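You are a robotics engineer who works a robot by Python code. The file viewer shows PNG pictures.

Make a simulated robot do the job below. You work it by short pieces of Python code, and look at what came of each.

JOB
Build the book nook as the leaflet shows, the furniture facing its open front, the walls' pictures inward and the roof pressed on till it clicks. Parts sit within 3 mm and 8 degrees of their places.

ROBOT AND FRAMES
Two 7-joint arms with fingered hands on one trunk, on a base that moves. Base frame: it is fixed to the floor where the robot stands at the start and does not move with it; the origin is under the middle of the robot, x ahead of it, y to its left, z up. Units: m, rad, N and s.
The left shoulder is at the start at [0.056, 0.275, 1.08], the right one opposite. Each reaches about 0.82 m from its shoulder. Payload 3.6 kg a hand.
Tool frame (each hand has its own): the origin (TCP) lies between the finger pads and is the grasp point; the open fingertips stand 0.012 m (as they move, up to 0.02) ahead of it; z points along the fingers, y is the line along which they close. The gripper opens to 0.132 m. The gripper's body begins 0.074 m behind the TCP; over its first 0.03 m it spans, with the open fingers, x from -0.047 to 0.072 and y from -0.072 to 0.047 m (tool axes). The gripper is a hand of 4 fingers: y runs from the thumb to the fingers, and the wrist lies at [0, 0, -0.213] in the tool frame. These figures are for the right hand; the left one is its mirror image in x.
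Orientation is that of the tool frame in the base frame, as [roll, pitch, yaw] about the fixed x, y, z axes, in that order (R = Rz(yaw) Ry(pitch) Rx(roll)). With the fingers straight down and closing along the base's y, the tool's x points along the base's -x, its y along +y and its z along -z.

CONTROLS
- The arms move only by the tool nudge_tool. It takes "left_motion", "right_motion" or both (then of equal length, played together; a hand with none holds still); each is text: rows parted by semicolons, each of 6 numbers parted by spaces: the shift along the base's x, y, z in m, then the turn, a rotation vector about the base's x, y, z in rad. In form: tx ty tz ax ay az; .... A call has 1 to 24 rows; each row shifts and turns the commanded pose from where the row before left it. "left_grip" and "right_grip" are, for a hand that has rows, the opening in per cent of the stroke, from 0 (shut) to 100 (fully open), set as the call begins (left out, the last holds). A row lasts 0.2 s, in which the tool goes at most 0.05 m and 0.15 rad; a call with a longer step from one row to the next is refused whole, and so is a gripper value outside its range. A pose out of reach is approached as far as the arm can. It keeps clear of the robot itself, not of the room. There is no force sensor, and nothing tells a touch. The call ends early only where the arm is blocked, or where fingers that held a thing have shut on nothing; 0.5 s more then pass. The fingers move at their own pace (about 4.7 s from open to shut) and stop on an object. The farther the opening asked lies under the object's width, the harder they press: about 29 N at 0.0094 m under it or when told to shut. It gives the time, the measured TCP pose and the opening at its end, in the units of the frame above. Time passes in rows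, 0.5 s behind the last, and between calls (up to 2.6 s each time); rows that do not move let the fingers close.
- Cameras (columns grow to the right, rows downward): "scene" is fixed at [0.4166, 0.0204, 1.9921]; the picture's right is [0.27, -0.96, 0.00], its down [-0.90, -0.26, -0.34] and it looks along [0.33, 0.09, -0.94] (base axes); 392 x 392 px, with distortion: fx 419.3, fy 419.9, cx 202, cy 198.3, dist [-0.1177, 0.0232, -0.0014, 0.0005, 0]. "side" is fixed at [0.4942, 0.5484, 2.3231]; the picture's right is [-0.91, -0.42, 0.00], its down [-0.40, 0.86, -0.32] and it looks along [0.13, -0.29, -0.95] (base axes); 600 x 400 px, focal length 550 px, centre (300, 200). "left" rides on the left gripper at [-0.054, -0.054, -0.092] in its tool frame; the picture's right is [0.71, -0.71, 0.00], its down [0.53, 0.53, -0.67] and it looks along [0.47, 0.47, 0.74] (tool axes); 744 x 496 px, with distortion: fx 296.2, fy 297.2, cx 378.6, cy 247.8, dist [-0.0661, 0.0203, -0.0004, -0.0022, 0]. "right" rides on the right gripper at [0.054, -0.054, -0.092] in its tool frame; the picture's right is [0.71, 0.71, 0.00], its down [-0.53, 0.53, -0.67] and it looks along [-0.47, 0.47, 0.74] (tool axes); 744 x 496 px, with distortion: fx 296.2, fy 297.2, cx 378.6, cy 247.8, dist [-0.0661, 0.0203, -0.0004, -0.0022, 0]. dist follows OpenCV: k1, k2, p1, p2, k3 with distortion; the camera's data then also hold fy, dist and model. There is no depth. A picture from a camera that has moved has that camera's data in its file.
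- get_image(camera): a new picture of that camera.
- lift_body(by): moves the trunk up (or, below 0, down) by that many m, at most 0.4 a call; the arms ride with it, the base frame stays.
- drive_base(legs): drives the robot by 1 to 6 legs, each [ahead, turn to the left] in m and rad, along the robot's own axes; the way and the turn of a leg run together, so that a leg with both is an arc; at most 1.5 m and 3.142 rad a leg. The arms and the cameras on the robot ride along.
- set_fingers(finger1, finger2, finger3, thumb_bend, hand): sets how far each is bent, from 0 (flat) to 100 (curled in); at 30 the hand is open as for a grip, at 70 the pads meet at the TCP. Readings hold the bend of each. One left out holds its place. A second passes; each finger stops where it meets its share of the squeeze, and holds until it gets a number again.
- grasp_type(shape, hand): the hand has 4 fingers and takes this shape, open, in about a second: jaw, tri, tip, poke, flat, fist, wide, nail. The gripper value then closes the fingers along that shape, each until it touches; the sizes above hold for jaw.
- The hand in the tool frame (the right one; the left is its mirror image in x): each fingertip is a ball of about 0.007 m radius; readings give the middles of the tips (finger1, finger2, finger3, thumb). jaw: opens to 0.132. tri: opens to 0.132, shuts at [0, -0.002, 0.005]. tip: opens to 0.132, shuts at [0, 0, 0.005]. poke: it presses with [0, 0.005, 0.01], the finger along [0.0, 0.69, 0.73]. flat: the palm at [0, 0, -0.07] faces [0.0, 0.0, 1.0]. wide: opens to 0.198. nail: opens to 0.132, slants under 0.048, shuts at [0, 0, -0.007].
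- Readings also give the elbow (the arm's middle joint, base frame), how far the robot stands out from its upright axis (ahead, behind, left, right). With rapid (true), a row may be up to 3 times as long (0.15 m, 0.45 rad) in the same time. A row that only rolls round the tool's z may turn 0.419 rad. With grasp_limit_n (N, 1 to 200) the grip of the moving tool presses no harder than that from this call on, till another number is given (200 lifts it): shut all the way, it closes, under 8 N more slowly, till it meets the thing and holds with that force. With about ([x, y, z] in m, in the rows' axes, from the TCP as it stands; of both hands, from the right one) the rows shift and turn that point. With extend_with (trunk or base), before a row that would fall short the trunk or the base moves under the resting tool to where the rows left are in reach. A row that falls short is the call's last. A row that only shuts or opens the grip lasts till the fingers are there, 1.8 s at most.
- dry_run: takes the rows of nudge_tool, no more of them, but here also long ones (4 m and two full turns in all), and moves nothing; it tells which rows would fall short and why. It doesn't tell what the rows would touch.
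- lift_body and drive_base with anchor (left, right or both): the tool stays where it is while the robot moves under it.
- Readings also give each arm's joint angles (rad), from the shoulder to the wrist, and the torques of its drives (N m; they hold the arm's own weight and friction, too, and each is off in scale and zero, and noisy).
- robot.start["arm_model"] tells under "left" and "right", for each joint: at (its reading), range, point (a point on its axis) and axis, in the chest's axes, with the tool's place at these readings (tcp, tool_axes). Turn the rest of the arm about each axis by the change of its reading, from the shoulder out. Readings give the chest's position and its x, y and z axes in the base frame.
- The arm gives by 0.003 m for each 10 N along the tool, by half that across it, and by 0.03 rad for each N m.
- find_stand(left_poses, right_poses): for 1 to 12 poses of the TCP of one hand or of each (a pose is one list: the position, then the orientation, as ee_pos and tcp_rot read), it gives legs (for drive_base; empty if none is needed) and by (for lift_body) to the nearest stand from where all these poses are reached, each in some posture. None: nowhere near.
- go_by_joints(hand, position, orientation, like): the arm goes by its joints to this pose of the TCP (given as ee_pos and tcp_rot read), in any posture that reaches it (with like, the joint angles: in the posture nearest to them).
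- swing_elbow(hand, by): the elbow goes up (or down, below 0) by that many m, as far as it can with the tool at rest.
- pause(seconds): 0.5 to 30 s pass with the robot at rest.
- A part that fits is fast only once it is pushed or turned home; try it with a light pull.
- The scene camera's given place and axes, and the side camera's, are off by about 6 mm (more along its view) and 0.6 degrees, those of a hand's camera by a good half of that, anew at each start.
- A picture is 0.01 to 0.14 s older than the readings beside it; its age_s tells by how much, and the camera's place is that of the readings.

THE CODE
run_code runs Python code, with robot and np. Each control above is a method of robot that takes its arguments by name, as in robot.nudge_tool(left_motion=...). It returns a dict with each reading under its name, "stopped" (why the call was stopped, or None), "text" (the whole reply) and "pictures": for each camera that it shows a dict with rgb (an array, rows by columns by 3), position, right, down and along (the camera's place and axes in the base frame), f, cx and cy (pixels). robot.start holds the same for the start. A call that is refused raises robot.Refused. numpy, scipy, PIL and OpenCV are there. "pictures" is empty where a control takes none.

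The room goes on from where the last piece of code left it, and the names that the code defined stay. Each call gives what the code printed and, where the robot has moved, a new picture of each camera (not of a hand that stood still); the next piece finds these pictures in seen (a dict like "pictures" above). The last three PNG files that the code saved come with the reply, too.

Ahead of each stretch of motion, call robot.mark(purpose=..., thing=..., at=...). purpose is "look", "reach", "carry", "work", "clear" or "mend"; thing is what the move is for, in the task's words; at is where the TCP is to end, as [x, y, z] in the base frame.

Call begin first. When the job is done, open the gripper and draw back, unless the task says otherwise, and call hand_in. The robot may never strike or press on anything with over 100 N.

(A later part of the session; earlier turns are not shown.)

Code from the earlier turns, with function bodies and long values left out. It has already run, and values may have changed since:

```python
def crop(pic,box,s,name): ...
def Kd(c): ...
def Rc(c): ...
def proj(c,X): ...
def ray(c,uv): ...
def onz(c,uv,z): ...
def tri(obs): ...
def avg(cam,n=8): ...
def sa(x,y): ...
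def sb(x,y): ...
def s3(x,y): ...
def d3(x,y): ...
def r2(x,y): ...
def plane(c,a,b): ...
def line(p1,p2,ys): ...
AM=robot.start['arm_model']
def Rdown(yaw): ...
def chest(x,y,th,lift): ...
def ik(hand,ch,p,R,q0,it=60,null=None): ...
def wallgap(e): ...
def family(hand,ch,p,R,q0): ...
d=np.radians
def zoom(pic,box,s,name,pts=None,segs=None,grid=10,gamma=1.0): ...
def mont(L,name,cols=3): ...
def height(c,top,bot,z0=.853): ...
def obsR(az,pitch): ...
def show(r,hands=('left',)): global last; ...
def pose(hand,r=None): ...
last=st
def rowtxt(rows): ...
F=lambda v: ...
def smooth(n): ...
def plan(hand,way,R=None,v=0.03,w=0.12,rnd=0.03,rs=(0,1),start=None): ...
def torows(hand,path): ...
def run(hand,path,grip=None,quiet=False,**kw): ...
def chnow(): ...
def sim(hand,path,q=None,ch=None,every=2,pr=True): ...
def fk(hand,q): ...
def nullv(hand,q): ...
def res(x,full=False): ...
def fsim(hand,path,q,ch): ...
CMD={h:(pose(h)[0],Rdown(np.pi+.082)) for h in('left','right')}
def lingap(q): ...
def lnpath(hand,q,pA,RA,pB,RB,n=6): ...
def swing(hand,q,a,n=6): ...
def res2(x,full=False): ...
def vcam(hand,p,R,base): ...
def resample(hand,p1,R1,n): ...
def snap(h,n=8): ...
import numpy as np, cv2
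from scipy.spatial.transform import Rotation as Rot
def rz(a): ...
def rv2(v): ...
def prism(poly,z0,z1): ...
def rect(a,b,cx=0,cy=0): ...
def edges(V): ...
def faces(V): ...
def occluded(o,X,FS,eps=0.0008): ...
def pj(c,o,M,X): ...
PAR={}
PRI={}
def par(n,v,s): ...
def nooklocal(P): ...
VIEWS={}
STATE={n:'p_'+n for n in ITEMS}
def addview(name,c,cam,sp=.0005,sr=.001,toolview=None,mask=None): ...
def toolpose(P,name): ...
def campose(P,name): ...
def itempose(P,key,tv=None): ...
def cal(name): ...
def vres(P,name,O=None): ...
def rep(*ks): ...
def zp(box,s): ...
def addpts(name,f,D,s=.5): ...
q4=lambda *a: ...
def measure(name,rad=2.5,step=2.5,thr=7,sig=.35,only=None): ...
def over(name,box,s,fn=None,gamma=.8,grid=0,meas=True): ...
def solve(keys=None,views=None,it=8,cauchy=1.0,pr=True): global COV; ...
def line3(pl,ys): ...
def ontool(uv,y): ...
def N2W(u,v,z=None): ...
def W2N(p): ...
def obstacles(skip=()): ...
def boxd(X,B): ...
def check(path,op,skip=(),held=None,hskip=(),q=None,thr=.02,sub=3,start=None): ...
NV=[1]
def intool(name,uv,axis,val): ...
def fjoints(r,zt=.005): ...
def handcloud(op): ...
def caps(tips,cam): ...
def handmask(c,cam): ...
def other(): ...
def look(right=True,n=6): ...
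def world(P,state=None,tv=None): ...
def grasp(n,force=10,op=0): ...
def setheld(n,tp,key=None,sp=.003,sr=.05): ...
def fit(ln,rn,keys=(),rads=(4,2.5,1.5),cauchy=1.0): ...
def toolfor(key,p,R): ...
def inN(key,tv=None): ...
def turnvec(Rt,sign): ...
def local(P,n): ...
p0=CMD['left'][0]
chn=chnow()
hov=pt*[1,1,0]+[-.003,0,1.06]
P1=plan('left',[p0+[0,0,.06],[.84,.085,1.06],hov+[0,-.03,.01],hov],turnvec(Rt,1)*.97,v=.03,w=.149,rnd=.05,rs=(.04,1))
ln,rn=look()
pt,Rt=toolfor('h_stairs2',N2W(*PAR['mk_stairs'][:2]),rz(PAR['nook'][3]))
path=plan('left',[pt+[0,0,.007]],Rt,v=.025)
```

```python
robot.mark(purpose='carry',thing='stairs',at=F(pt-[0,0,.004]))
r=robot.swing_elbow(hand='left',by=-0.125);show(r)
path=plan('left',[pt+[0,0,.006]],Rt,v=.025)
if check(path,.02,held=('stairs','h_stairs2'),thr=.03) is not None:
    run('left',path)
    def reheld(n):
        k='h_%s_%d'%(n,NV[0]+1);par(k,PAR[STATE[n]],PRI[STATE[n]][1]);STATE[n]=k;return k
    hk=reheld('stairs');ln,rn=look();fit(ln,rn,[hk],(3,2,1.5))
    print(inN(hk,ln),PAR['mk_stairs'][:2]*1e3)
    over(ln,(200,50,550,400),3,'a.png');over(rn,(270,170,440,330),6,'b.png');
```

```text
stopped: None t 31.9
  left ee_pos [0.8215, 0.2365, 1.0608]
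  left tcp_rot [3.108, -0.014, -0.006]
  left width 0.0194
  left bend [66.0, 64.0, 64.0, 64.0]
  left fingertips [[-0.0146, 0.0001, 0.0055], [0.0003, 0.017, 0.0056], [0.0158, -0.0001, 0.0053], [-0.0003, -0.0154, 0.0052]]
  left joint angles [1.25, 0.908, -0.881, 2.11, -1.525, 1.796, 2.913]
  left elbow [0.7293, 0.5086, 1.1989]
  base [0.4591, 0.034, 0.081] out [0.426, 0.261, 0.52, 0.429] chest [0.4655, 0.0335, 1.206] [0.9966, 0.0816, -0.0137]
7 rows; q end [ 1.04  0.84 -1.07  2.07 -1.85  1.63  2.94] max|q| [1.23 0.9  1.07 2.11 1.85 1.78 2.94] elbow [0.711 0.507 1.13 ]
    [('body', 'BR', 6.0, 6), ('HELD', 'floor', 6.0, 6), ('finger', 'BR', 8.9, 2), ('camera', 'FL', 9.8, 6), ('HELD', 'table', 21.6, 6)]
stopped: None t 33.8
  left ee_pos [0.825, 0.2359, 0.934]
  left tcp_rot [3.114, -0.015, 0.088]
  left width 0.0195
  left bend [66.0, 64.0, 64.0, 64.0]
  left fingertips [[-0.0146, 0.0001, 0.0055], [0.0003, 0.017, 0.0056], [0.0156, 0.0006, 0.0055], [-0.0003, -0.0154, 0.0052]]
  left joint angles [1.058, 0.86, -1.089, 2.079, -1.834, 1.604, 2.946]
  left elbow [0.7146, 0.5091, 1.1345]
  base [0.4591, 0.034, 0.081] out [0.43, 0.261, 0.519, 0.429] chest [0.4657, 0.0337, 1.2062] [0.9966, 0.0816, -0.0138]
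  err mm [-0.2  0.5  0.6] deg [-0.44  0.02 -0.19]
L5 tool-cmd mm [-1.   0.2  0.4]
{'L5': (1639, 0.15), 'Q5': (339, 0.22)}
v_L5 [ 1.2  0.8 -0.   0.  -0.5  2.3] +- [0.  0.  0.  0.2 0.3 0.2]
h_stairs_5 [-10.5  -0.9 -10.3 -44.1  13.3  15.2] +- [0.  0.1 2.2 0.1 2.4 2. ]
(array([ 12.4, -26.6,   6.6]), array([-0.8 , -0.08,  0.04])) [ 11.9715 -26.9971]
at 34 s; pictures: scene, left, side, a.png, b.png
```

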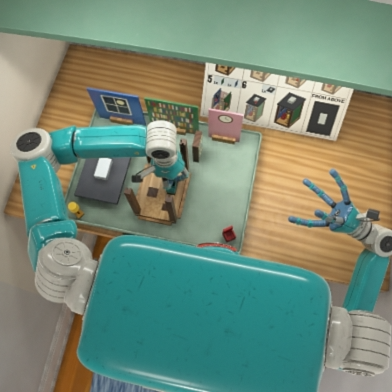

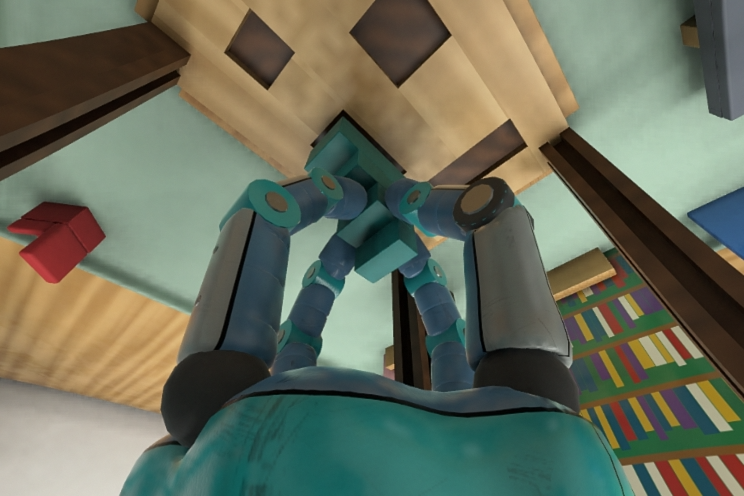

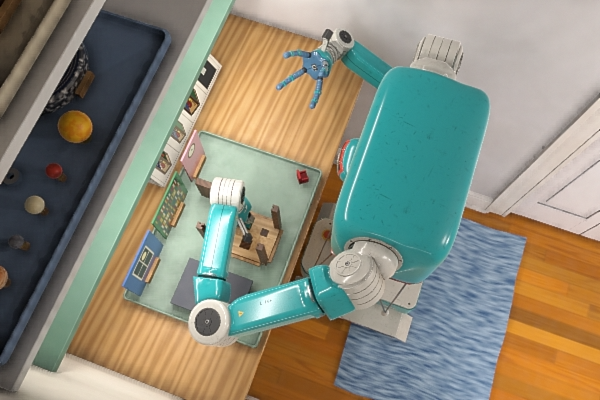

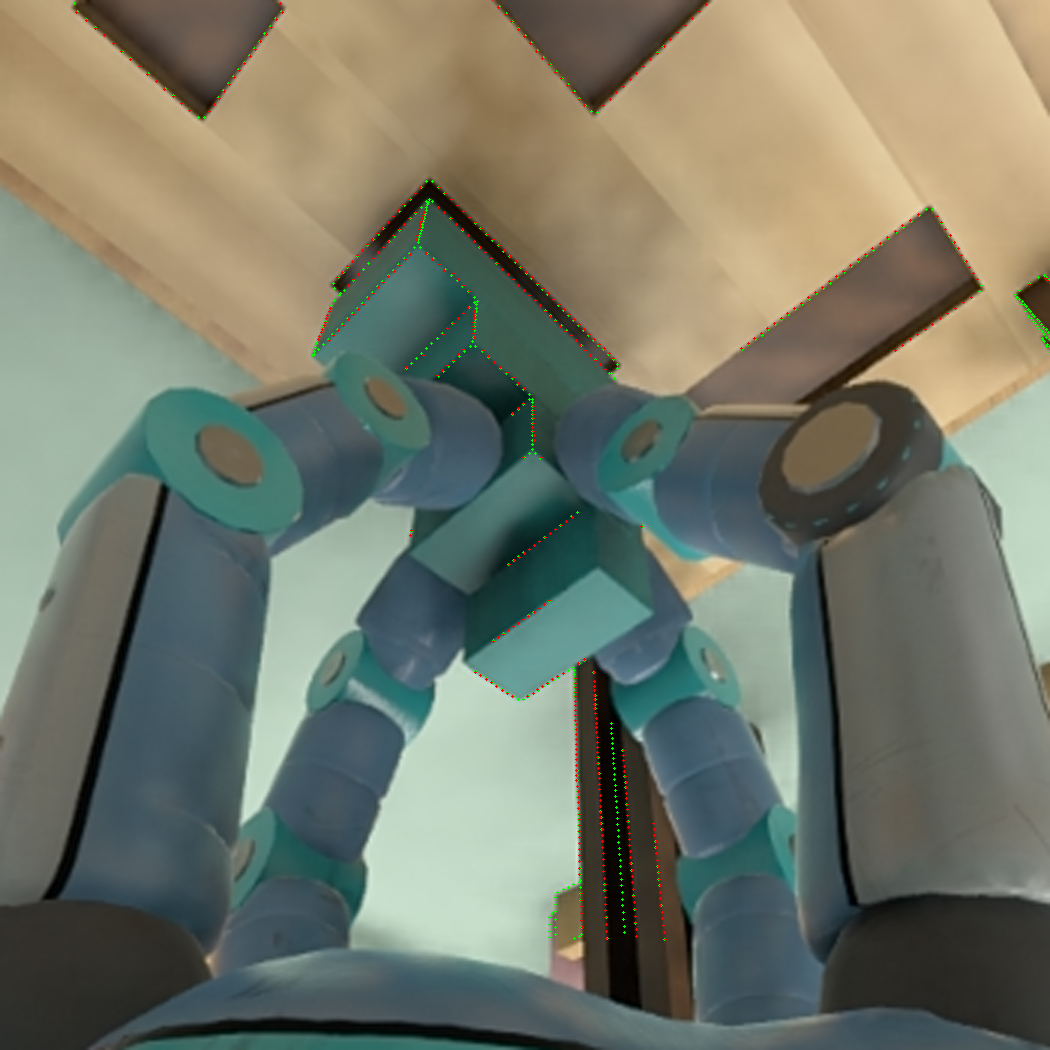

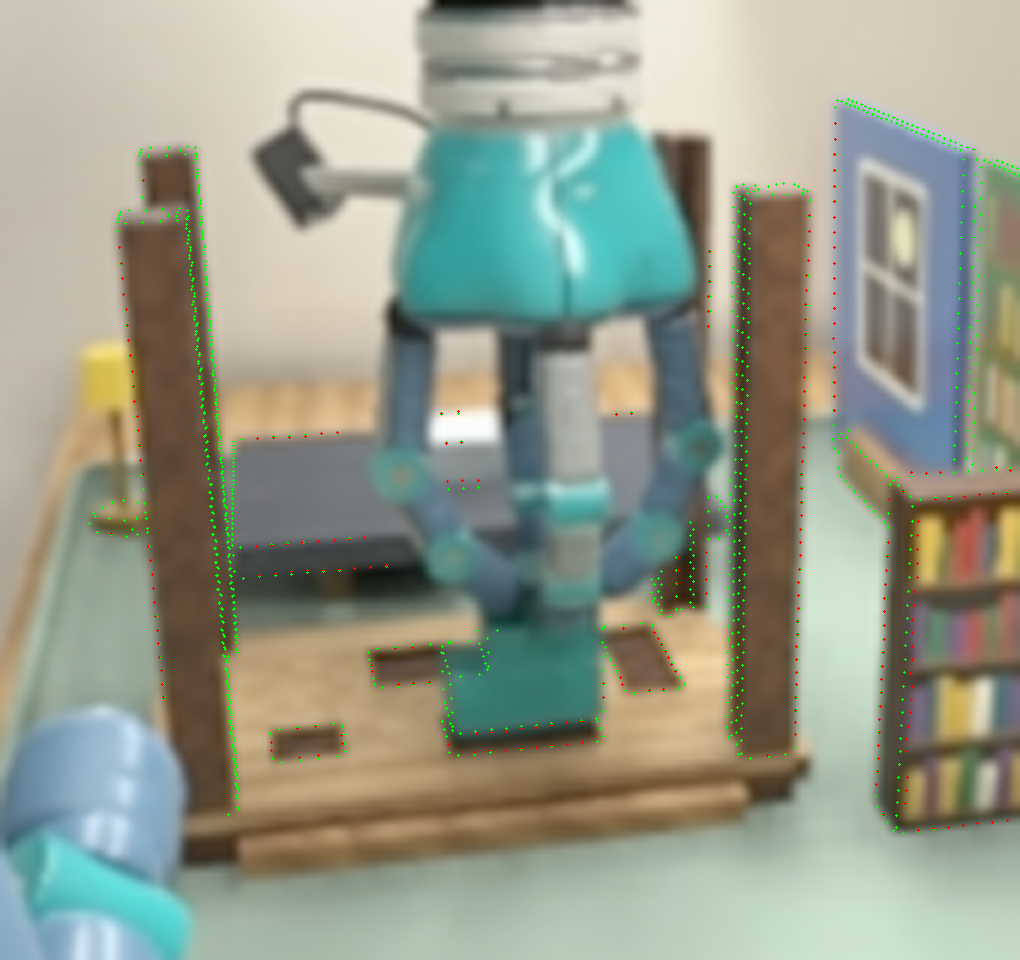

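```python
def goitem(key,ln,uvz,via=None,rot=None,v=.003):
    """move the held item's origin to nook coordinates uvz; rot = nook-frame rotation vector about that origin"""
    p,R=itempose(PAR,key,ln);Rn=rz(PAR['nook'][3]);tp=toolpose(PAR,ln)[0];dR=np.eye(3) if rot is None else rv2(Rn@np.array(rot))
    f=lambda x:CMD['left'][0]+(PAR['nook'][:3]+Rn@np.array(x)+dR@(tp-p))-tp
    if via is None: return plan('left',[f(uvz)],dR@CMD['left'][1],v=v)
    A=plan('left',[f([uvz[0],uvz[1],via])],dR@CMD['left'][1],v=max(v,.005))
    return A+plan('left',[f(uvz)],v=v,start=A[-1])
def peek(n,box=(250,60,500,300),rbox=(290,220,420,330),s=4,rads=(3,2,1.5)):
    global hk,ln,rn
    hk=reheld(n);ln,rn=look();fit(ln,rn,[hk],rads);print('in nook',*inN(hk,ln));print('torques',last['left_joint torques'])
    mont([over(ln,box,s),over(rn,rbox,5)],'a.png',2)
u,v=PAR['mk_stairs'][:2];print('torques',last['left_joint torques'])
run('left',goitem(hk,ln,[u,v,-.0018],via=.003));peek('stairs')
```

```text
torques [11.62, 4.2, 5.69, 2.09, -0.02, -0.08, 0.1]
stopped: None t 34.9
  left ee_pos [0.8248, 0.2343, 0.9257]
  left tcp_rot [3.114, -0.017, 0.088]
  left width 0.0196
  left bend [66.0, 64.0, 64.0, 64.0]
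  left fingertips [[-0.0146, 0.0001, 0.0055], [0.0003, 0.017, 0.0056], [0.0156, 0.0006, 0.0055], [-0.0003, -0.0154, 0.0052]]
  left joint angles [1.045, 0.855, -1.1, 2.072, -1.854, 1.593, 2.943]
  left elbow [0.7143, 0.5073, 1.1338]
  base [0.4591, 0.034, 0.081] out [0.429, 0.261, 0.518, 0.429] chest [0.4656, 0.0337, 1.2062] [0.9966, 0.0816, -0.0138]
  err mm [-0.  -0.7  0.7] deg [-0.43 -0.09 -0.19]
L6 tool-cmd mm [-0.4  0.8  0.2]
{'L6': (1387, 0.15), 'Q6': (321, 0.23)}
v_L6 [0.6 0.3 0.2 0.2 0.2 1.9] +- [0.  0.  0.  0.2 0.3 0.2]
h_stairs_6 [-10.8  -0.8 -10.4 -43.9  12.6  22.4] +- [0.1 0.2 3.2 0.1 6.2 2.9]
in nook [ 11.7 -26.9  -1.6] [-0.83  0.3   0.02]
torques [11.28, 4.25, 5.6, 1.6, -0.04, -0.07, -0.01]
at 35 s; pictures: scene, left, side, a.png
```

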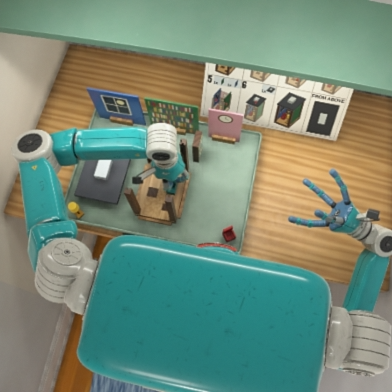

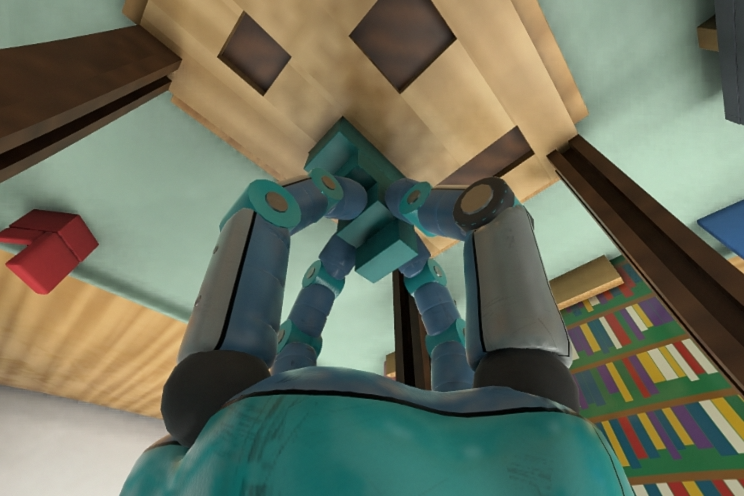

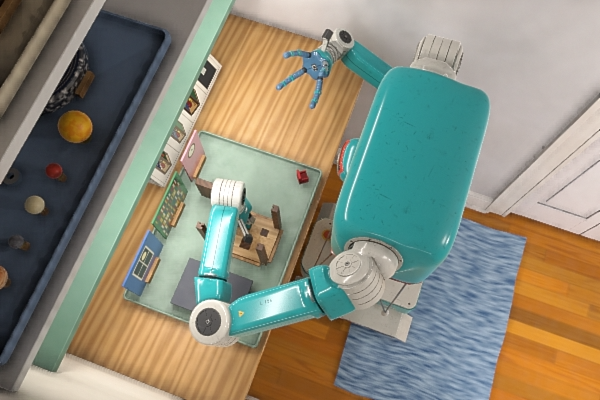

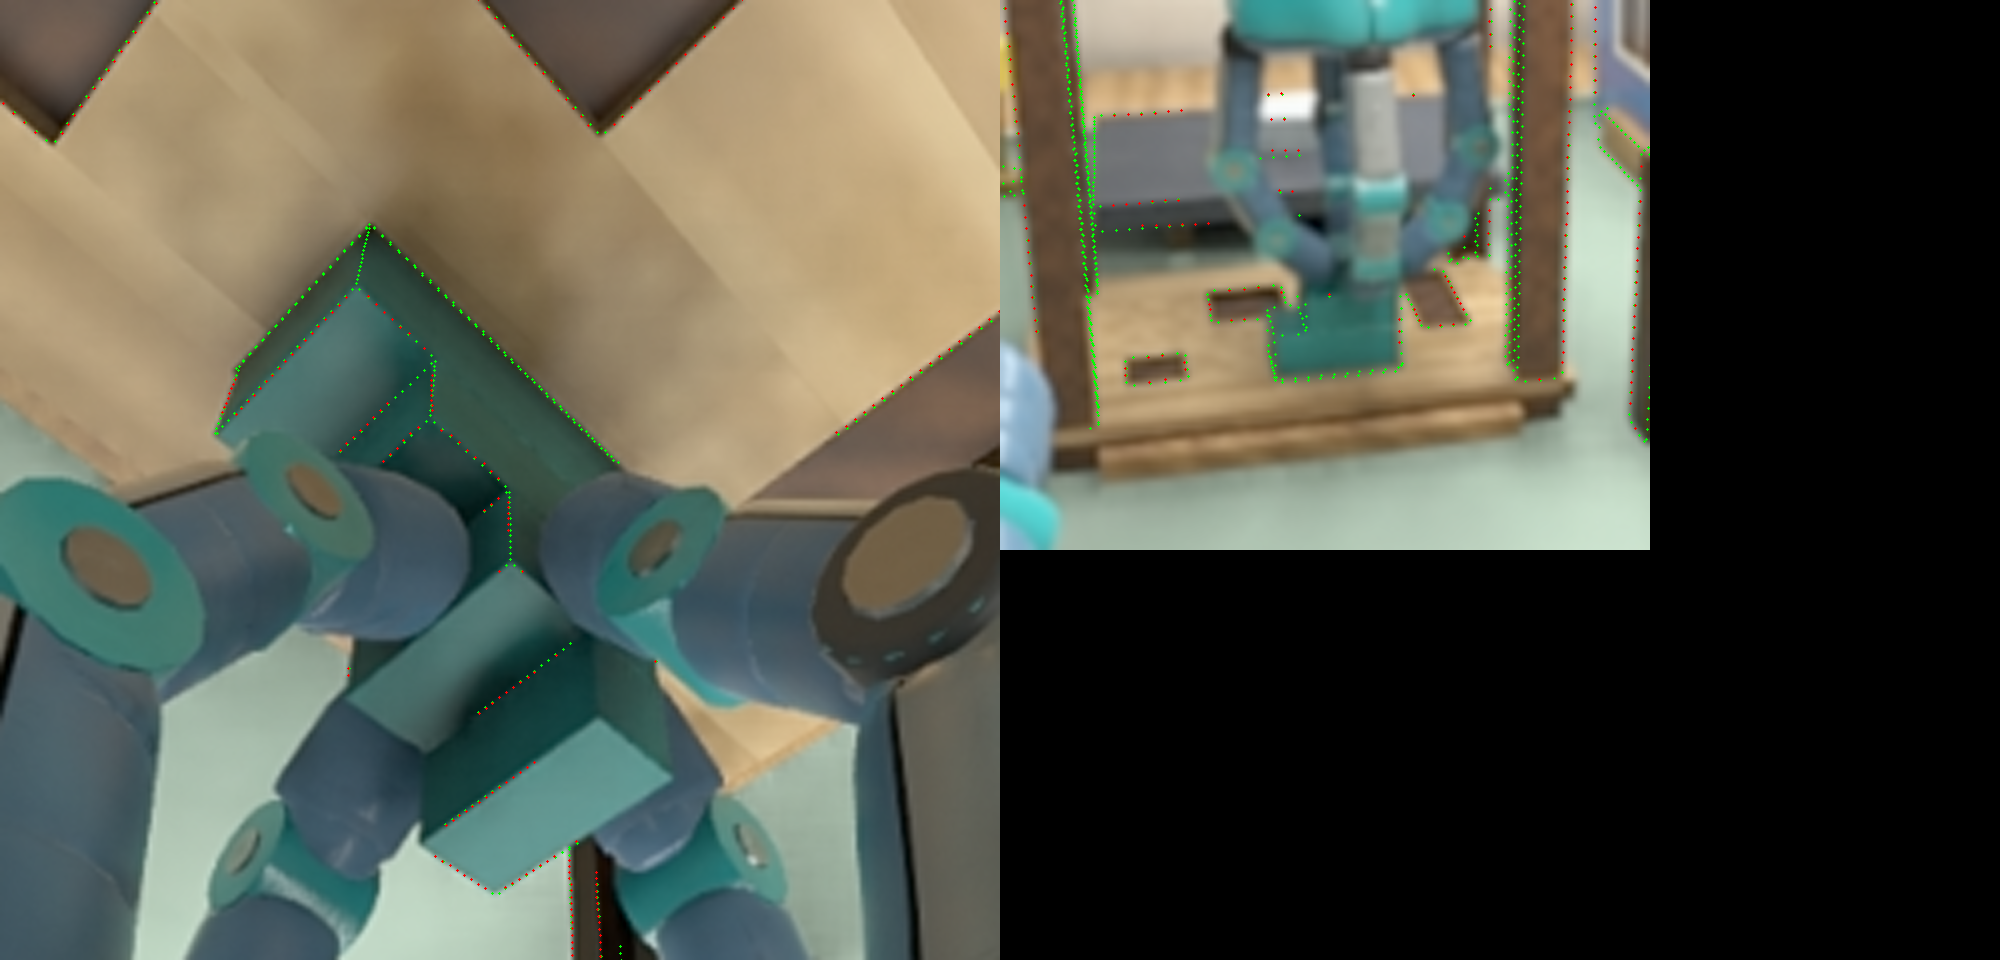

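```python
robot.mark(purpose='work',thing='stairs',at=F(CMD['left'][0]-[0,0,.0055]))
run('left',plan('left',[CMD['left'][0]-[0,0,.0055]],v=.002));peek('stairs')
```

```text
stopped: None t 36.2
  left ee_pos [0.8245, 0.2343, 0.9227]
  left tcp_rot [3.115, -0.017, 0.093]
  left width 0.0204
  left bend [66.0, 64.0, 64.0, 64.0]
  left fingertips [[-0.0146, 0.0001, 0.0055], [-0.0002, 0.0164, 0.0039], [0.0156, -0.0006, 0.0052], [0.0004, -0.0138, 0.0037]]
  left joint angles [1.04, 0.85, -1.105, 2.068, -1.864, 1.592, 2.946]
  left elbow [0.7128, 0.5103, 1.1319]
  base [0.4591, 0.034, 0.081] out [0.429, 0.261, 0.517, 0.429] chest [0.4652, 0.0336, 1.2062] [0.9966, 0.0816, -0.0134]
  err mm [-0.3 -0.7  3.2] deg [-0.37 -0.09  0.1 ]
L7 tool-cmd mm [-1.   0.7  3. ]
{'L7': (1422, 0.16), 'Q7': (320, 0.22)}
v_L7 [ 0.9 -0.1 -0.3  0.5 -0.4  0.9] +- [0.  0.  0.  0.2 0.3 0.2]
h_stairs_7 [-10.8  -0.2 -10.8 -43.3  32.6  21.8] +- [0.1 0.2 3.3 0.1 6.7 3. ]
in nook [ 11.3 -26.7  -4.2] [0.42 0.24 0.22]
torques [9.7, 5.01, 4.21, 0.78, -0.08, 0.21, 0.02]
at 36 s; pictures: scene, left, side, a.png
```

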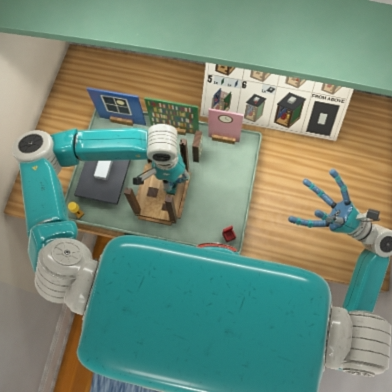

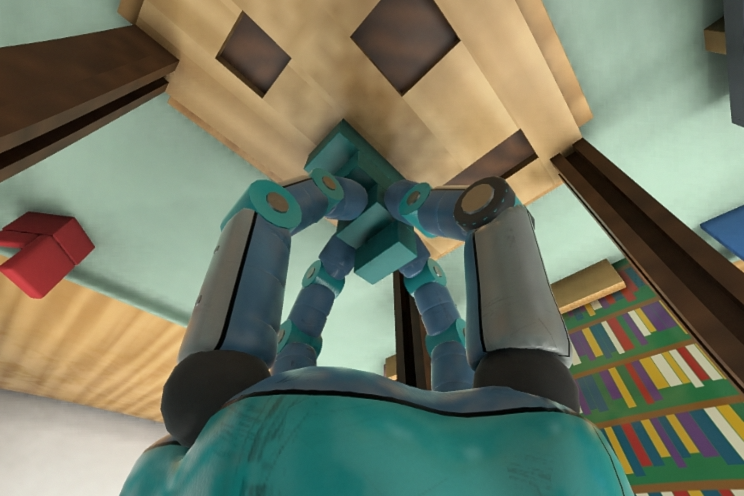

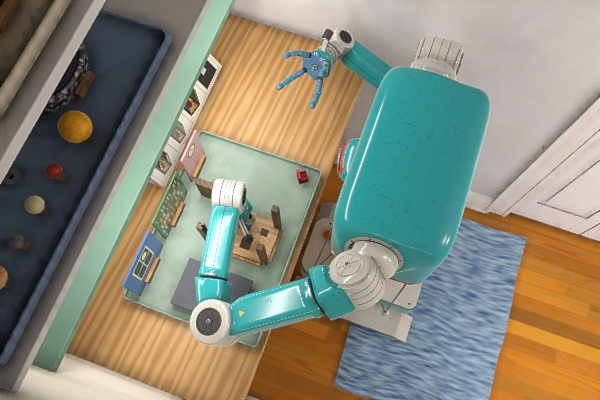

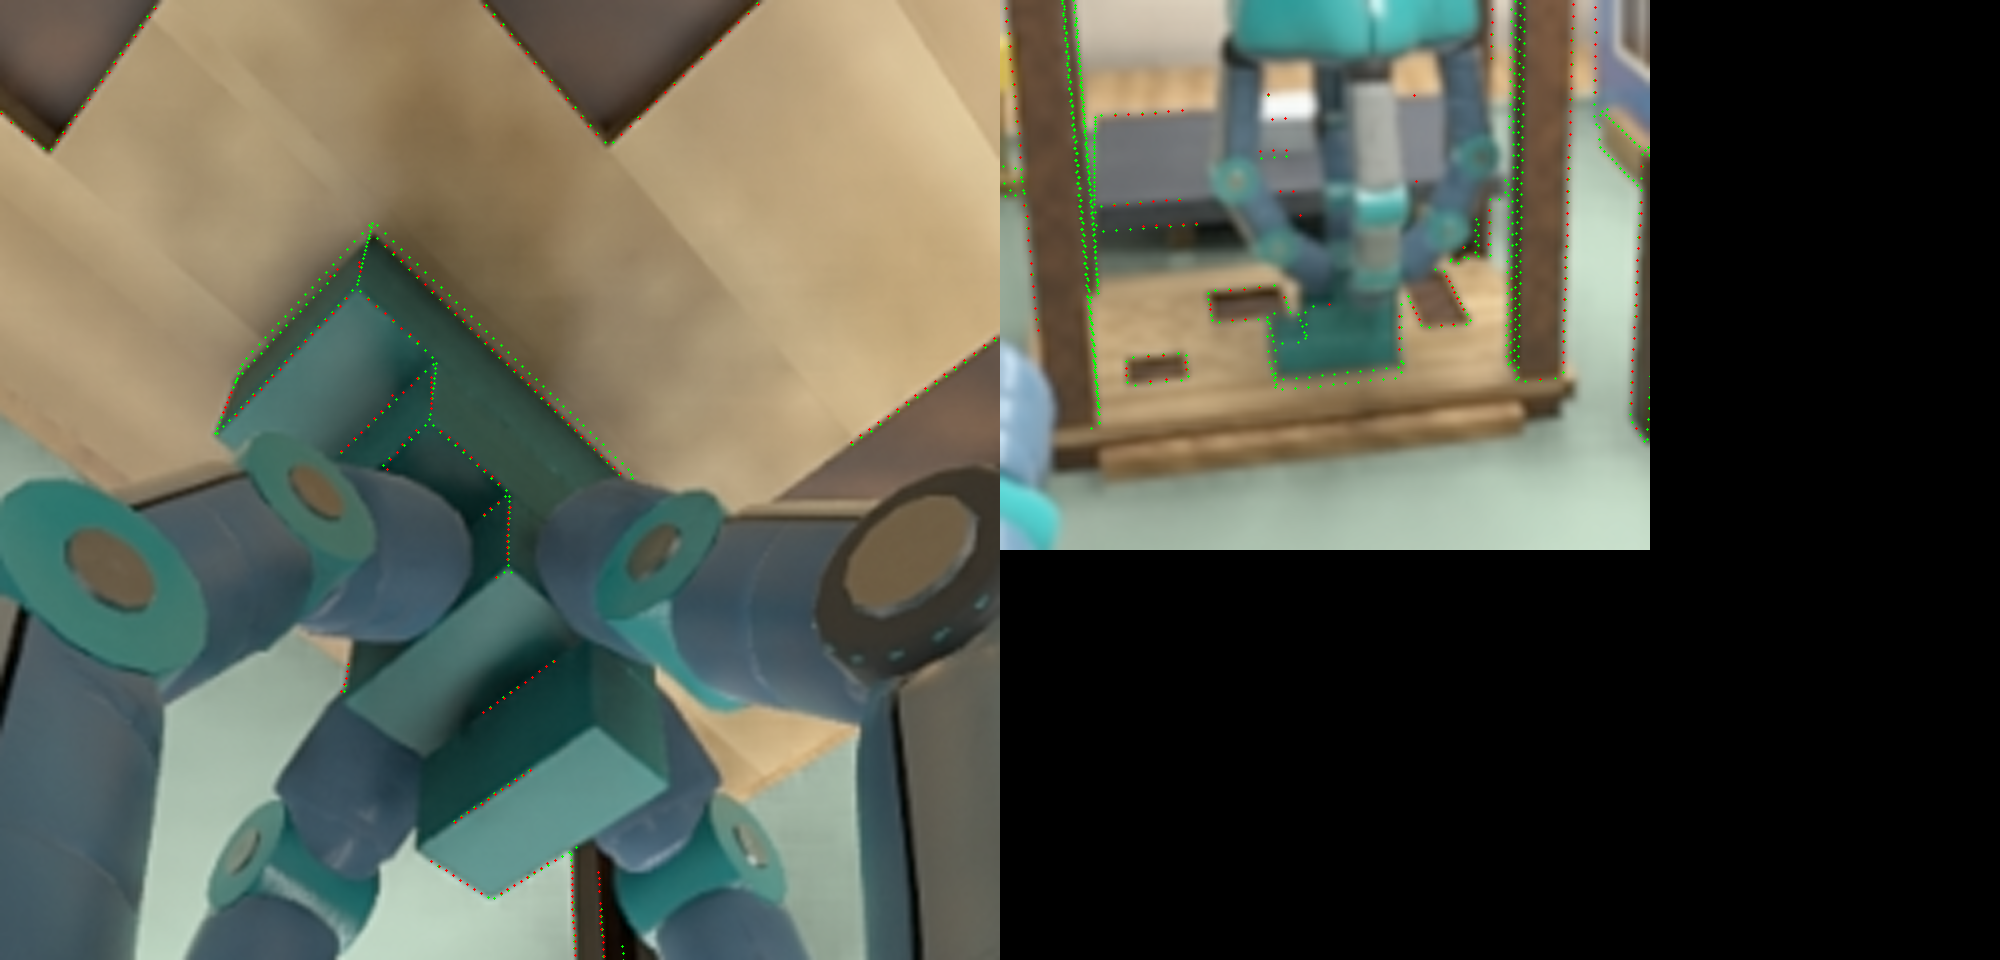

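```python
def setplaced(n,uv,yaw=0,z=-.004):
    par('n_'+n,[uv[0],uv[1],yaw,z,0,0],np.array([.002,.002,.03,.003,.03,.03]));STATE[n]='n_'+n
setplaced('stairs',PAR['mk_stairs'][:2])
def tilted(yaw,az,ang): return rv2(np.array([-np.sin(az),np.cos(az),0])*ang)@Rdown(yaw)
pc,Rc_=itempose(PAR,'p_case');yc=PAR['p_case'][2];print(pc,np.degrees(yc),PAR['d_case'])
Rg=tilted(yc+np.pi,d(319),d(6));gc=pc+[0,0,PAR['d_case'][2]-.009]-.005*Rg[:,2];print(gc,Rg[:,2])
p0=CMD['left'][0]
A=plan('left',[p0*[1,1,0]+[-.004,0,.975]],v=.02)
check(A,.034,thr=.015)
B=plan('left',[[.815,.232,1.05],[.825,.11,1.04],[.93,.10,.995],[gc[0],gc[1]-.03,.993],[gc[0],gc[1],.993]],Rg,v=.03,w=.14,rnd=.05,rs=(.12,.7),start=A[-1])
q1=check(A+B,.064,skip=('stairs',),thr=.02)
Dn=plan('left',[gc],v=.012,start=B[-1]);check(Dn,.064,q=q1,start=B[-1])
sv=dict(STATE);setheld('case',(gc,Rg))
pt,Rt=toolfor('h_case',N2W(*PAR['mk_case'][:2])-[0,0,.004],rz(PAR['nook'][3]));print(pt)
s0=(pt+[-.02,-.01,.09],Rt);check(plan('left',[pt+[0,0,.03],pt],start=s0),(.032,.062),held=('case','h_case'),q=q1,start=s0)
STATE.update(sv)
```

```text
[0.9397 0.1954 0.8674] 94.11450020247943 [0.0176 0.0489 0.0991]
[0.9401 0.1951 0.9625] [-0.0789  0.0686 -0.9945]
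4 rows; q end [ 1.12  0.88 -1.04  2.11 -1.74  1.67  2.98] max|q| [1.12 0.88 1.1  2.11 1.85 1.67 2.98] elbow [0.718 0.509 1.158]
    [('finger', 'stairs3', 2.7, 1), ('finger', 'stairs1', 3.3, 0), ('finger', 'stairs2', 3.5, 0), ('body', 'BR', 6.5, 0), ('camera', 'FL', 8.0, 1), ('finger', 'BR', 9.5, 0)]
26 rows; q end [ 1.35  0.56 -1.09  1.41 -1.7   1.77  1.08] max|q| [1.42 0.89 1.11 2.13 1.85 1.85 3.  ] elbow [0.778 0.407 1.181]
    [('finger', 'pink', -4.3, 24), ('finger', 'BR', 1.5, 8), ('finger', 'green', 5.5, 25), ('body', 'BR', 6.5, 0), ('camera', 'FL', 8.0, 1), ('finger', 'case', 15.7, 24)]
4 rows; q end [ 1.3   0.54 -1.12  1.4  -1.74  1.72  1.07] max|q| [1.34 0.55 1.12 1.41 1.74 1.76 1.07] elbow [0.775 0.406 1.166]
    [('finger', 'green', 5.5, 0), ('finger', 'pink', 6.5, 0), ('finger', 'case', 6.9, 2), ('finger', 'BR', 8.0, 0), ('body', 'BR', 11.3, 3), ('body', 'pink', 12.4, 3), ('body', 'green', 14.7, 3)]
[0.8557 0.2769 0.9742]
5 rows; q end [ 1.18  0.94 -1.11  2.03 -1.79  1.66 -0.28] max|q| [1.31 0.98 1.11 2.09 1.79 1.78 0.28] elbow [0.713 0.52  1.179]
    [('HELD', 'floor', -4.0, 4), ('HELD', 'stairs3', 4.4, 1), ('finger', 'BL', 6.5, 3), ('HELD', 'BL', 6.8, 3), ('finger', 'BR', 7.3, 3), ('body', 'BL', 9.3, 4), ('body', 'BR', 9.3, 4), ('HELD', 'table', 11.6, 4), ('HELD', 'stairs2', 18.9, 2)]
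at 36 s; pictures: none, as the robot has not moved
```

```python
B=plan('left',[[.812,.234,1.07],[.82,.115,1.05],[.915,.115,.995],[.924,gc[1],.992],[gc[0],gc[1],.987]],Rg,v=.028,w=.14,rnd=.045,rs=(.15,.7),start=A[-1])
check(B,.06,skip=('stairs',),thr=.02,start=A[-1],q=sim('left',A,pr=False)[-1][0]);
```

```text
23 rows; q end [ 1.29  0.52 -1.01  1.41 -1.78  1.82  1.06] max|q| [1.34 0.89 1.03 2.13 1.78 1.99 3.  ] elbow [0.775 0.403 1.162]
    [('finger', 'green', 5.7, 22), ('finger', 'pink', 6.7, 22), ('finger', 'BR', 7.4, 21), ('finger', 'case', 8.4, 21), ('body', 'BR', 14.5, 0)]
at 36 s; pictures: none, as the robot has not moved
```

```python
def release(op,up,relax=.003,wait=3,v=.02):
    p,R=CMD['left'];s=(p+[0,0,relax],R)
    return run('left',[s]*(1+wait)+plan('left',[up],start=s,v=v),grip=op)
robot.mark(purpose='clear',thing='stairs',at=F(A[-1][0]))
release(26,A[-1][0])
ln,rn=look();fit(ln,rn,['n_stairs'],(3,2,1.5));ia=over(ln,(200,0,550,300),3)
if abs(PAR['n_stairs'][3]+.004)<.0015:
    robot.mark(purpose='reach',thing='bookcase',at=F(gc))
    run('left',B,grip=45)
    ln,rn=look();fit(ln,rn,[],(3,2,1.5))
    mont([ia,over(ln,(200,0,550,400),2.5)],'a.png',2)
```

```text
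stopped: None t 38.3
  left ee_pos [0.8201, 0.2355, 0.9759]
  left tcp_rot [3.118, -0.017, 0.095]
  left width 0.0353
  left bend [60.0, 60.0, 60.0, 59.0]
  left fingertips [[-0.0238, 0.0002, 0.006], [-0.0001, 0.024, 0.0055], [0.0244, -0.0003, 0.0053], [-0.0002, -0.0239, 0.0051]]
  left joint angles [1.119, 0.883, -1.026, 2.122, -1.737, 1.672, 2.988]
  left elbow [0.7171, 0.5117, 1.1579]
  base [0.4591, 0.034, 0.081] out [0.43, 0.26, 0.521, 0.429] chest [0.4656, 0.0338, 1.2062] [0.9966, 0.0816, -0.0138]
  err mm [-0.7  0.5  0.9] deg [-0.2  -0.07  0.22]
L8 tool-cmd mm [-0.7  0.8  0.2]
{'L8': (2171, 0.09), 'Q8': (371, 0.21)}
v_L8 [ 0.3  1.  -0.2  0.5 -0.4  0.8] +- [0.  0.  0.1 0.2 0.3 0.2]
n_stairs [ 11.3 -27.1   2.6  -4.   -0.    1.7] +- [0.1 0.1 2.5 0.2 3.2 3. ]
stopped: None t 43.3
  left ee_pos [0.9393, 0.1945, 0.988]
  left tcp_rot [3.063, 0.071, -1.501]
  left width 0.0595
  left bend [52.0, 52.0, 52.0, 52.0]
  left fingertips [[-0.0362, 0.0007, 0.0065], [0.0007, 0.0362, 0.005], [0.0359, 0.0, 0.0051], [-0.0006, -0.0354, 0.005]]
  left joint angles [1.419, 0.595, -1.223, 1.426, -1.6, 1.67, 1.093]
  left elbow [0.7818, 0.4117, 1.1988]
  base [0.4591, 0.034, 0.081] out [0.576, 0.26, 0.414, 0.429] chest [0.4657, 0.0337, 1.2059] [0.9966, 0.0816, -0.0139]
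  err mm [-0.8 -0.6  1. ] deg [-0.2   0.25  0.06]
L9 tool-cmd mm [-0.9  0.2  1.1]
{'L9': (1458, 0.21), 'Q9': (371, 0.29)}
v_L9 [ 0.6  0.3 -0.6  1.1  1.1  1.7] +- [0.  0.  0.  0.3 0.2 0.2]
at 43 s; pictures: scene, left, side
```

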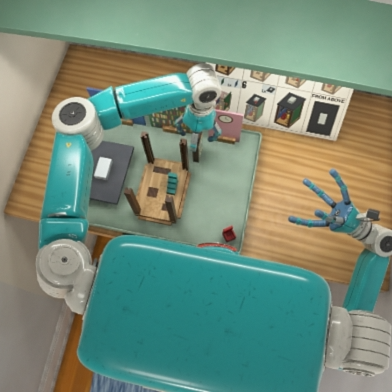

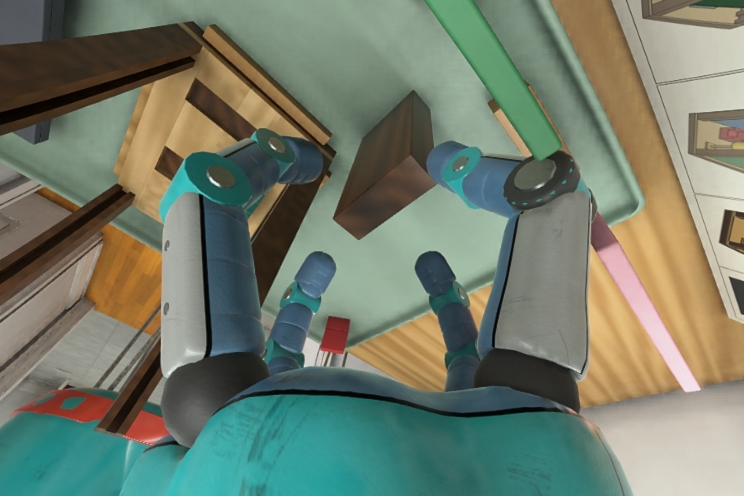

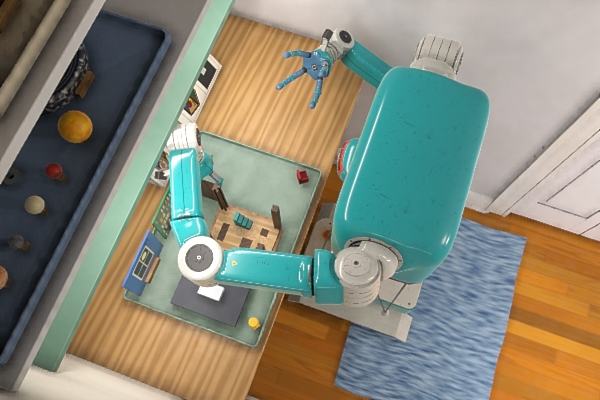

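```python
KEYV=['S0','D0','L0','L1','R6','L2','L3','L4','Q4','L5','L8','L9']
def ba(new,it=2):
    for n in new:
        if n not in KEYV: KEYV.append(n)
    keys=[k for k in PAR if (k[:2]!='v_' or k[2:] in KEYV) and (k[:2] not in('h_','n_') or any(k in VIEWS[v]['state'].values() for v in KEYV))]
    for rad in(2.5,1.5):
        for n in new: measure(n,rad)
        solve(keys=keys,views=KEYV,it=it,pr=rad<2)
ba(['L9']);rep('cam_left','tray','nook','post','p_case','d_case','d_wall','p_pink','p_green','v_L9')
over('L9',(0,0,744,440),2,'b.png');
```

```text
{'S0': (374, 0.25), 'D0': (415, 0.27), 'L0': (58, 0.29), 'L1': (898, 0.16), 'R6': (600, 0.27), 'L2': (1039, 0.19), 'L3': (721, 0.19), 'L4': (1643, 0.08), 'Q4': (441, 0.27), 'L5': (1639, 0.08), 'L8': (2171, 0.06), 'L9': (1459, 0.14)}
cam_left [ 2.   1.1 -1.   1.9  1.4 -5.4] +- [0.2 0.2 0.4 0.5 0.4 1.3]
tray [867.6] +- [0.5]
nook [801.1 258.6 883.2  79.3] +- [0.2 0.2 0.5 1.3]
post [ 77.7  50.9  16.   16.  159.9] +- [0.1 0.1 0.  0.  0.3]
p_case [ 939.4  195.2 1640.2    0.     0.     0. ] +- [0.2 0.2 2.3 0.  0.  0. ]
d_case [17.5 49.2 99.2] +- [0.1 0.1 0.2]
d_wall [  4.9  93.6 146.8 158. ] +- [0.  0.2 0.3 0.3]
p_pink [1011.2  135.4   78.9    0.     0.   -26.4] +- [0.3 0.3 1.4 0.  0.  0.6]
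p_green [999.3 284.6  79.3   0.    0.  -26.4] +- [0.3 0.3 1.5 0.  0.  0.6]
v_L9 [ 0.2  0.  -0.5  0.7  1.2  0.6] +- [0.2 0.2 0.2 0.5 0.5 0.5]
at 43 s; pictures: b.png
```

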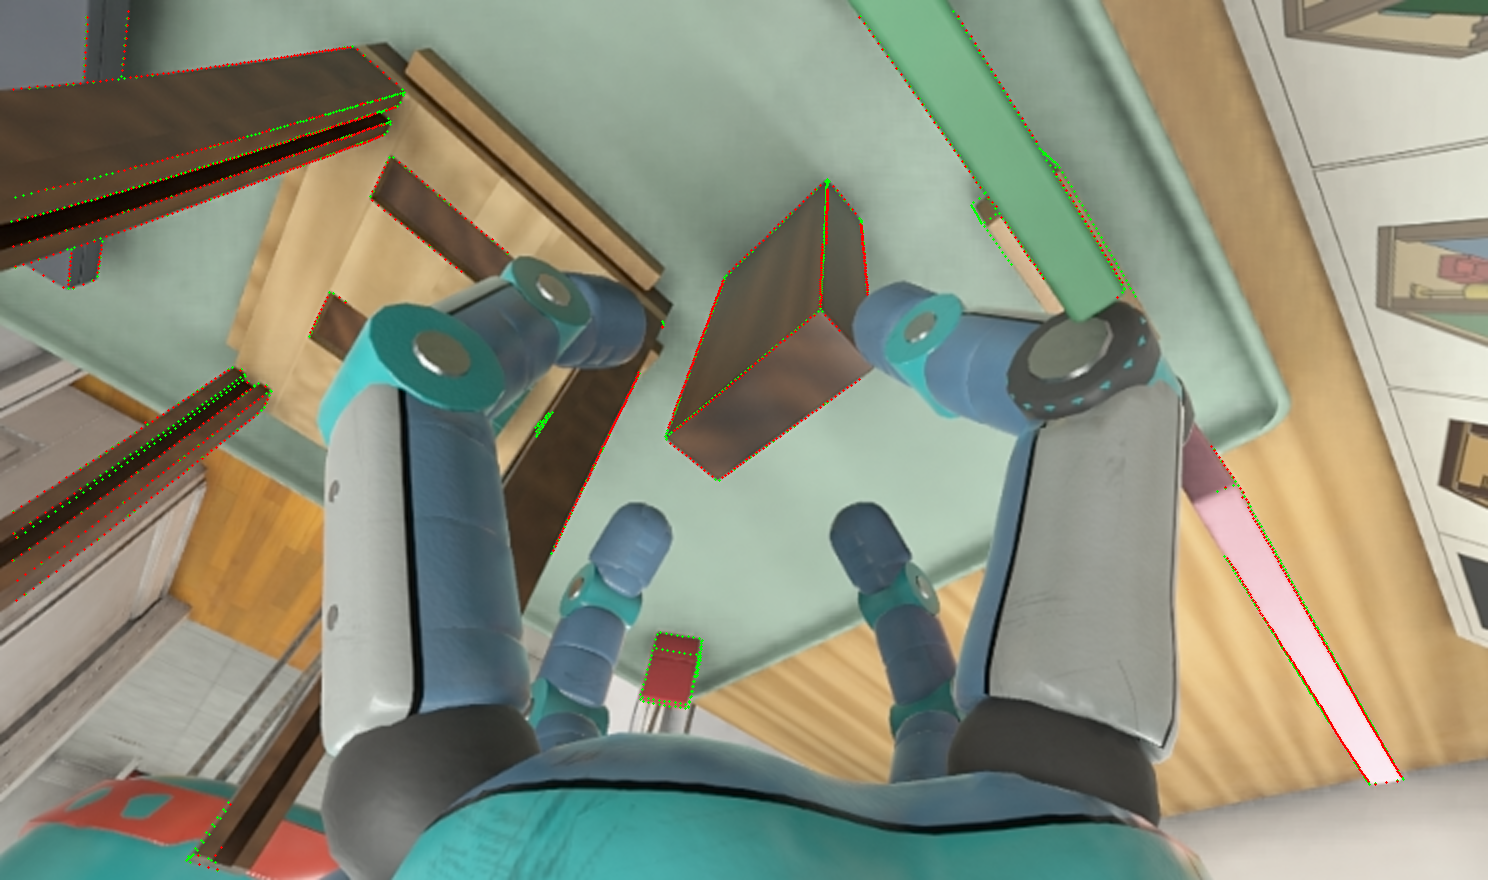

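```python
def offs(ln): return toolpose(PAR,ln)[0]-VIEWS[ln]['c']['cmd'][0]
pc,Rc_=itempose(PAR,'p_case');Rg=tilted(PAR['p_case'][2]+np.pi,d(319),d(6));gc=pc+[0,0,PAR['d_case'][2]-.009]-.005*Rg[:,2];of=offs('L9');print(of)
robot.mark(purpose='reach',thing='bookcase',at=F(gc))
run('left',plan('left',[gc-of],Rg,v=.012));grasp('case',10)
setheld('case',(gc,Rg));ln,rn=look();fit(ln,rn,['h_case'],(6,3,1.5));print(PRI['h_case'][0]*1e3)
mont([over(ln,(200,50,560,400),3),over(rn,(380,180,500,330),6)],'a.png',2)
```

```text
[-0.0008  0.0002  0.0005]
stopped: None t 44.6
  left ee_pos [0.9418, 0.194, 0.9628]
  left tcp_rot [3.065, 0.071, -1.499]
  left width 0.0595
  left bend [52.0, 52.0, 52.0, 52.0]
  left fingertips [[-0.0362, 0.0007, 0.0065], [0.0007, 0.0362, 0.005], [0.0359, 0.0, 0.0051], [-0.0006, -0.0354, 0.005]]
  left joint angles [1.386, 0.578, -1.248, 1.407, -1.634, 1.634, 1.082]
  left elbow [0.7824, 0.4082, 1.1929]
  base [0.4591, 0.034, 0.081] out [0.577, 0.26, 0.411, 0.429] chest [0.4658, 0.0337, 1.2059] [0.9966, 0.0816, -0.0139]
  err mm [ 1.2 -0.7  0.5] deg [-0.18  0.12  0.31]
stopped: None t 46.9
  left ee_pos [0.941, 0.1946, 0.9625]
  left tcp_rot [3.065, 0.071, -1.499]
  left width 0.0374
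  left bend [67.0, 56.0, 66.0, 55.0]
  left fingertips [[-0.0121, -0.0001, 0.0055], [0.0003, 0.03, 0.0036], [0.0147, -0.0003, 0.0047], [-0.0004, -0.0294, 0.0036]]
  left joint angles [1.386, 0.576, -1.248, 1.408, -1.634, 1.632, 1.084]
  left elbow [0.7824, 0.4082, 1.1929]
  base [0.4591, 0.034, 0.081] out [0.577, 0.26, 0.411, 0.429] chest [0.4658, 0.0338, 1.2059] [0.9966, 0.0816, -0.014]
L10 tool-cmd mm [0.5 1.1 0.2]
{'L10': (1395, 0.2), 'Q10': (357, 0.32)}
v_L10 [-0.5 -0.9 -0.1  1.   2.1 -0.3] +- [0.  0.  0.  0.2 0.2 0.1]
h_case [   6.3    5.6 3135.8  -93.7  -68.3   57.7] +- [0.1 0.1 1.8 0.1 0.8 1. ]
[   6.6651    6.6708 3141.5927  -94.7195  -74.0794   74.0167]
at 47 s; pictures: scene, left, side
```

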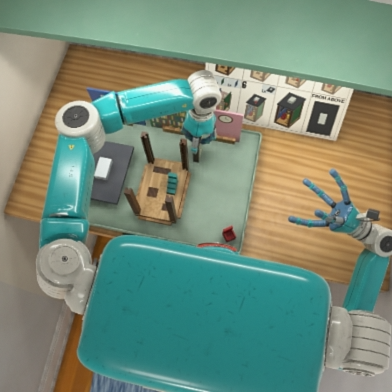

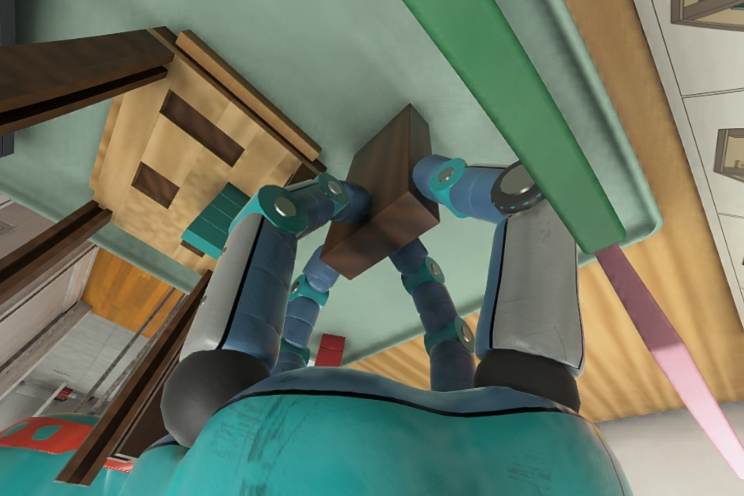

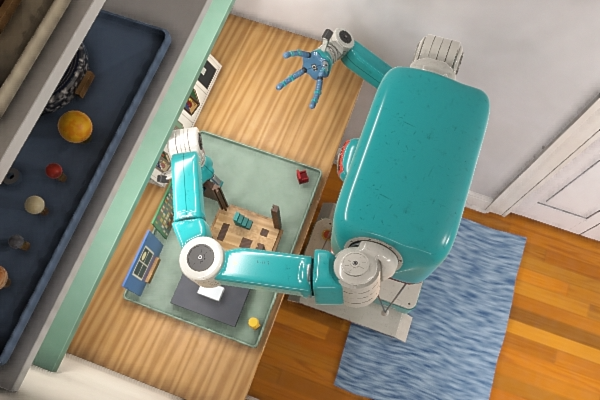

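```python
_check=check
def minclear(path,op,**kw):
    import io,contextlib,re
    b=io.StringIO()
    with contextlib.redirect_stdout(b): q=_check(path,op,**kw)
    print(b.getvalue(),end='')
    if q is None: return -99
    L=eval(b.getvalue().strip().splitlines()[-1].strip());return min([x[2] for x in L],default=99)
Rn=rz(PAR['nook'][3]);pt,Rt=toolfor('h_case',N2W(*PAR['mk_case'][:2]),Rn);p0=CMD['left'][0]
P1=plan('left',[p0+[-.002,0,.028],[.925,.17,.995],[.915,.115,1.0],[.82,.12,1.065],[.82,.25,1.08],[pt[0],pt[1],1.07]],Rt,v=.028,w=.14,rnd=.045,rs=(.25,.75))
m=minclear(P1,(.018,.05),held=('case','h_case'),hskip=('table',))
if m>5:
    robot.mark(purpose='carry',thing='bookcase',at=F(pt-[0,0,.004]))
    run('left',P1);peek('case',(200,0,560,330),(300,100,470,330),2.7,rads=(8,4,2,1.5))
```

```text
24 rows; q end [ 1.38  1.   -1.04  2.01 -1.54  1.76 -0.28] max|q| [1.53 1.   1.25 2.11 1.63 1.78 1.22] elbow [0.719 0.518 1.239]
    [('finger', 'pink', 4.8, 2), ('finger', 'green', 6.6, 0), ('HELD', 'BL', 6.8, 23), ('finger', 'BR', 8.3, 0), ('body', 'BR', 11.8, 0), ('body', 'pink', 12.8, 0), ('body', 'green', 15.5, 0), ('HELD', 'floor', 18.1, 1), ('finger', 'BL', 19.9, 23)]
at 47 s; pictures: none, as the robot has not moved
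```

```python
P1=plan('left',[[.927,.192,.993],[.915,.115,1.0],[.82,.12,1.065],[.82,.25,1.08],[pt[0]-.002,pt[1]-.002,1.07]],Rt,v=.028,w=.14,rnd=.045,rs=(.25,.75))
m=minclear(P1,(.018,.05),held=('case','h_case'),hskip=('table',))
if m>5:
    robot.mark(purpose='carry',thing='bookcase',at=F(pt-[0,0,.004]))
    run('left',P1);peek('case',(200,0,560,330),(300,100,470,330),3,rads=(8,4,2,1.5))
```

```text
24 rows; q end [ 1.38  1.   -1.04  2.01 -1.54  1.76 -0.27] max|q| [1.53 1.   1.25 2.11 1.63 1.78 1.22] elbow [0.72  0.517 1.239]
    [('finger', 'green', 7.0, 0), ('finger', 'pink', 7.1, 0), ('finger', 'BR', 8.5, 0), ('HELD', 'BL', 9.6, 23), ('body', 'BR', 10.1, 0), ('HELD', 'floor', 12.3, 1), ('body', 'pink', 13.1, 0), ('HELD', 'BR', 15.7, 2), ('body', 'green', 15.9, 0)]
stopped: None t 52.2
  left ee_pos [0.8543, 0.2756, 1.071]
  left tcp_rot [3.068, 0.059, -3.055]
  left width 0.0368
  left bend [67.0, 57.0, 65.0, 55.0]
  left fingertips [[-0.0121, -0.0001, 0.0055], [-0.0002, 0.0292, 0.0058], [0.0147, -0.0003, 0.0047], [0.0003, -0.029, 0.0043]]
  left joint angles [1.415, 1.014, -1.08, 2.019, -1.515, 1.735, -0.264]
  left elbow [0.7186, 0.516, 1.2491]
  base [0.4591, 0.034, 0.081] out [0.482, 0.26, 0.525, 0.429] chest [0.4657, 0.0337, 1.2058] [0.9966, 0.0816, -0.0139]
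  err mm [-0.3  1.3  1. ] deg [ 0.32 -0.03  0.22]
L11 tool-cmd mm [-0.2  1.4  0.3]
{'L11': (1796, 0.15), 'Q11': (370, 0.24)}
v_L11 [-0.4 -0.7  0.5 -0.2  1.  -0.6] +- [0.  0.  0.  0.3 0.2 0.2]
h_case_11 [   2.8    0.8 3135.7 -101.7   -5.2   17.8] +- [0.1 0.1 2.  0.2 2.  1.2]
in nook [56.8 18.8 86.2] [ 3.89 -2.21  0.24]
torques [12.87, 4.48, 6.25, 0.06, -0.07, 0.08, 0.11]
at 52 s; pictures: scene, left, side
```

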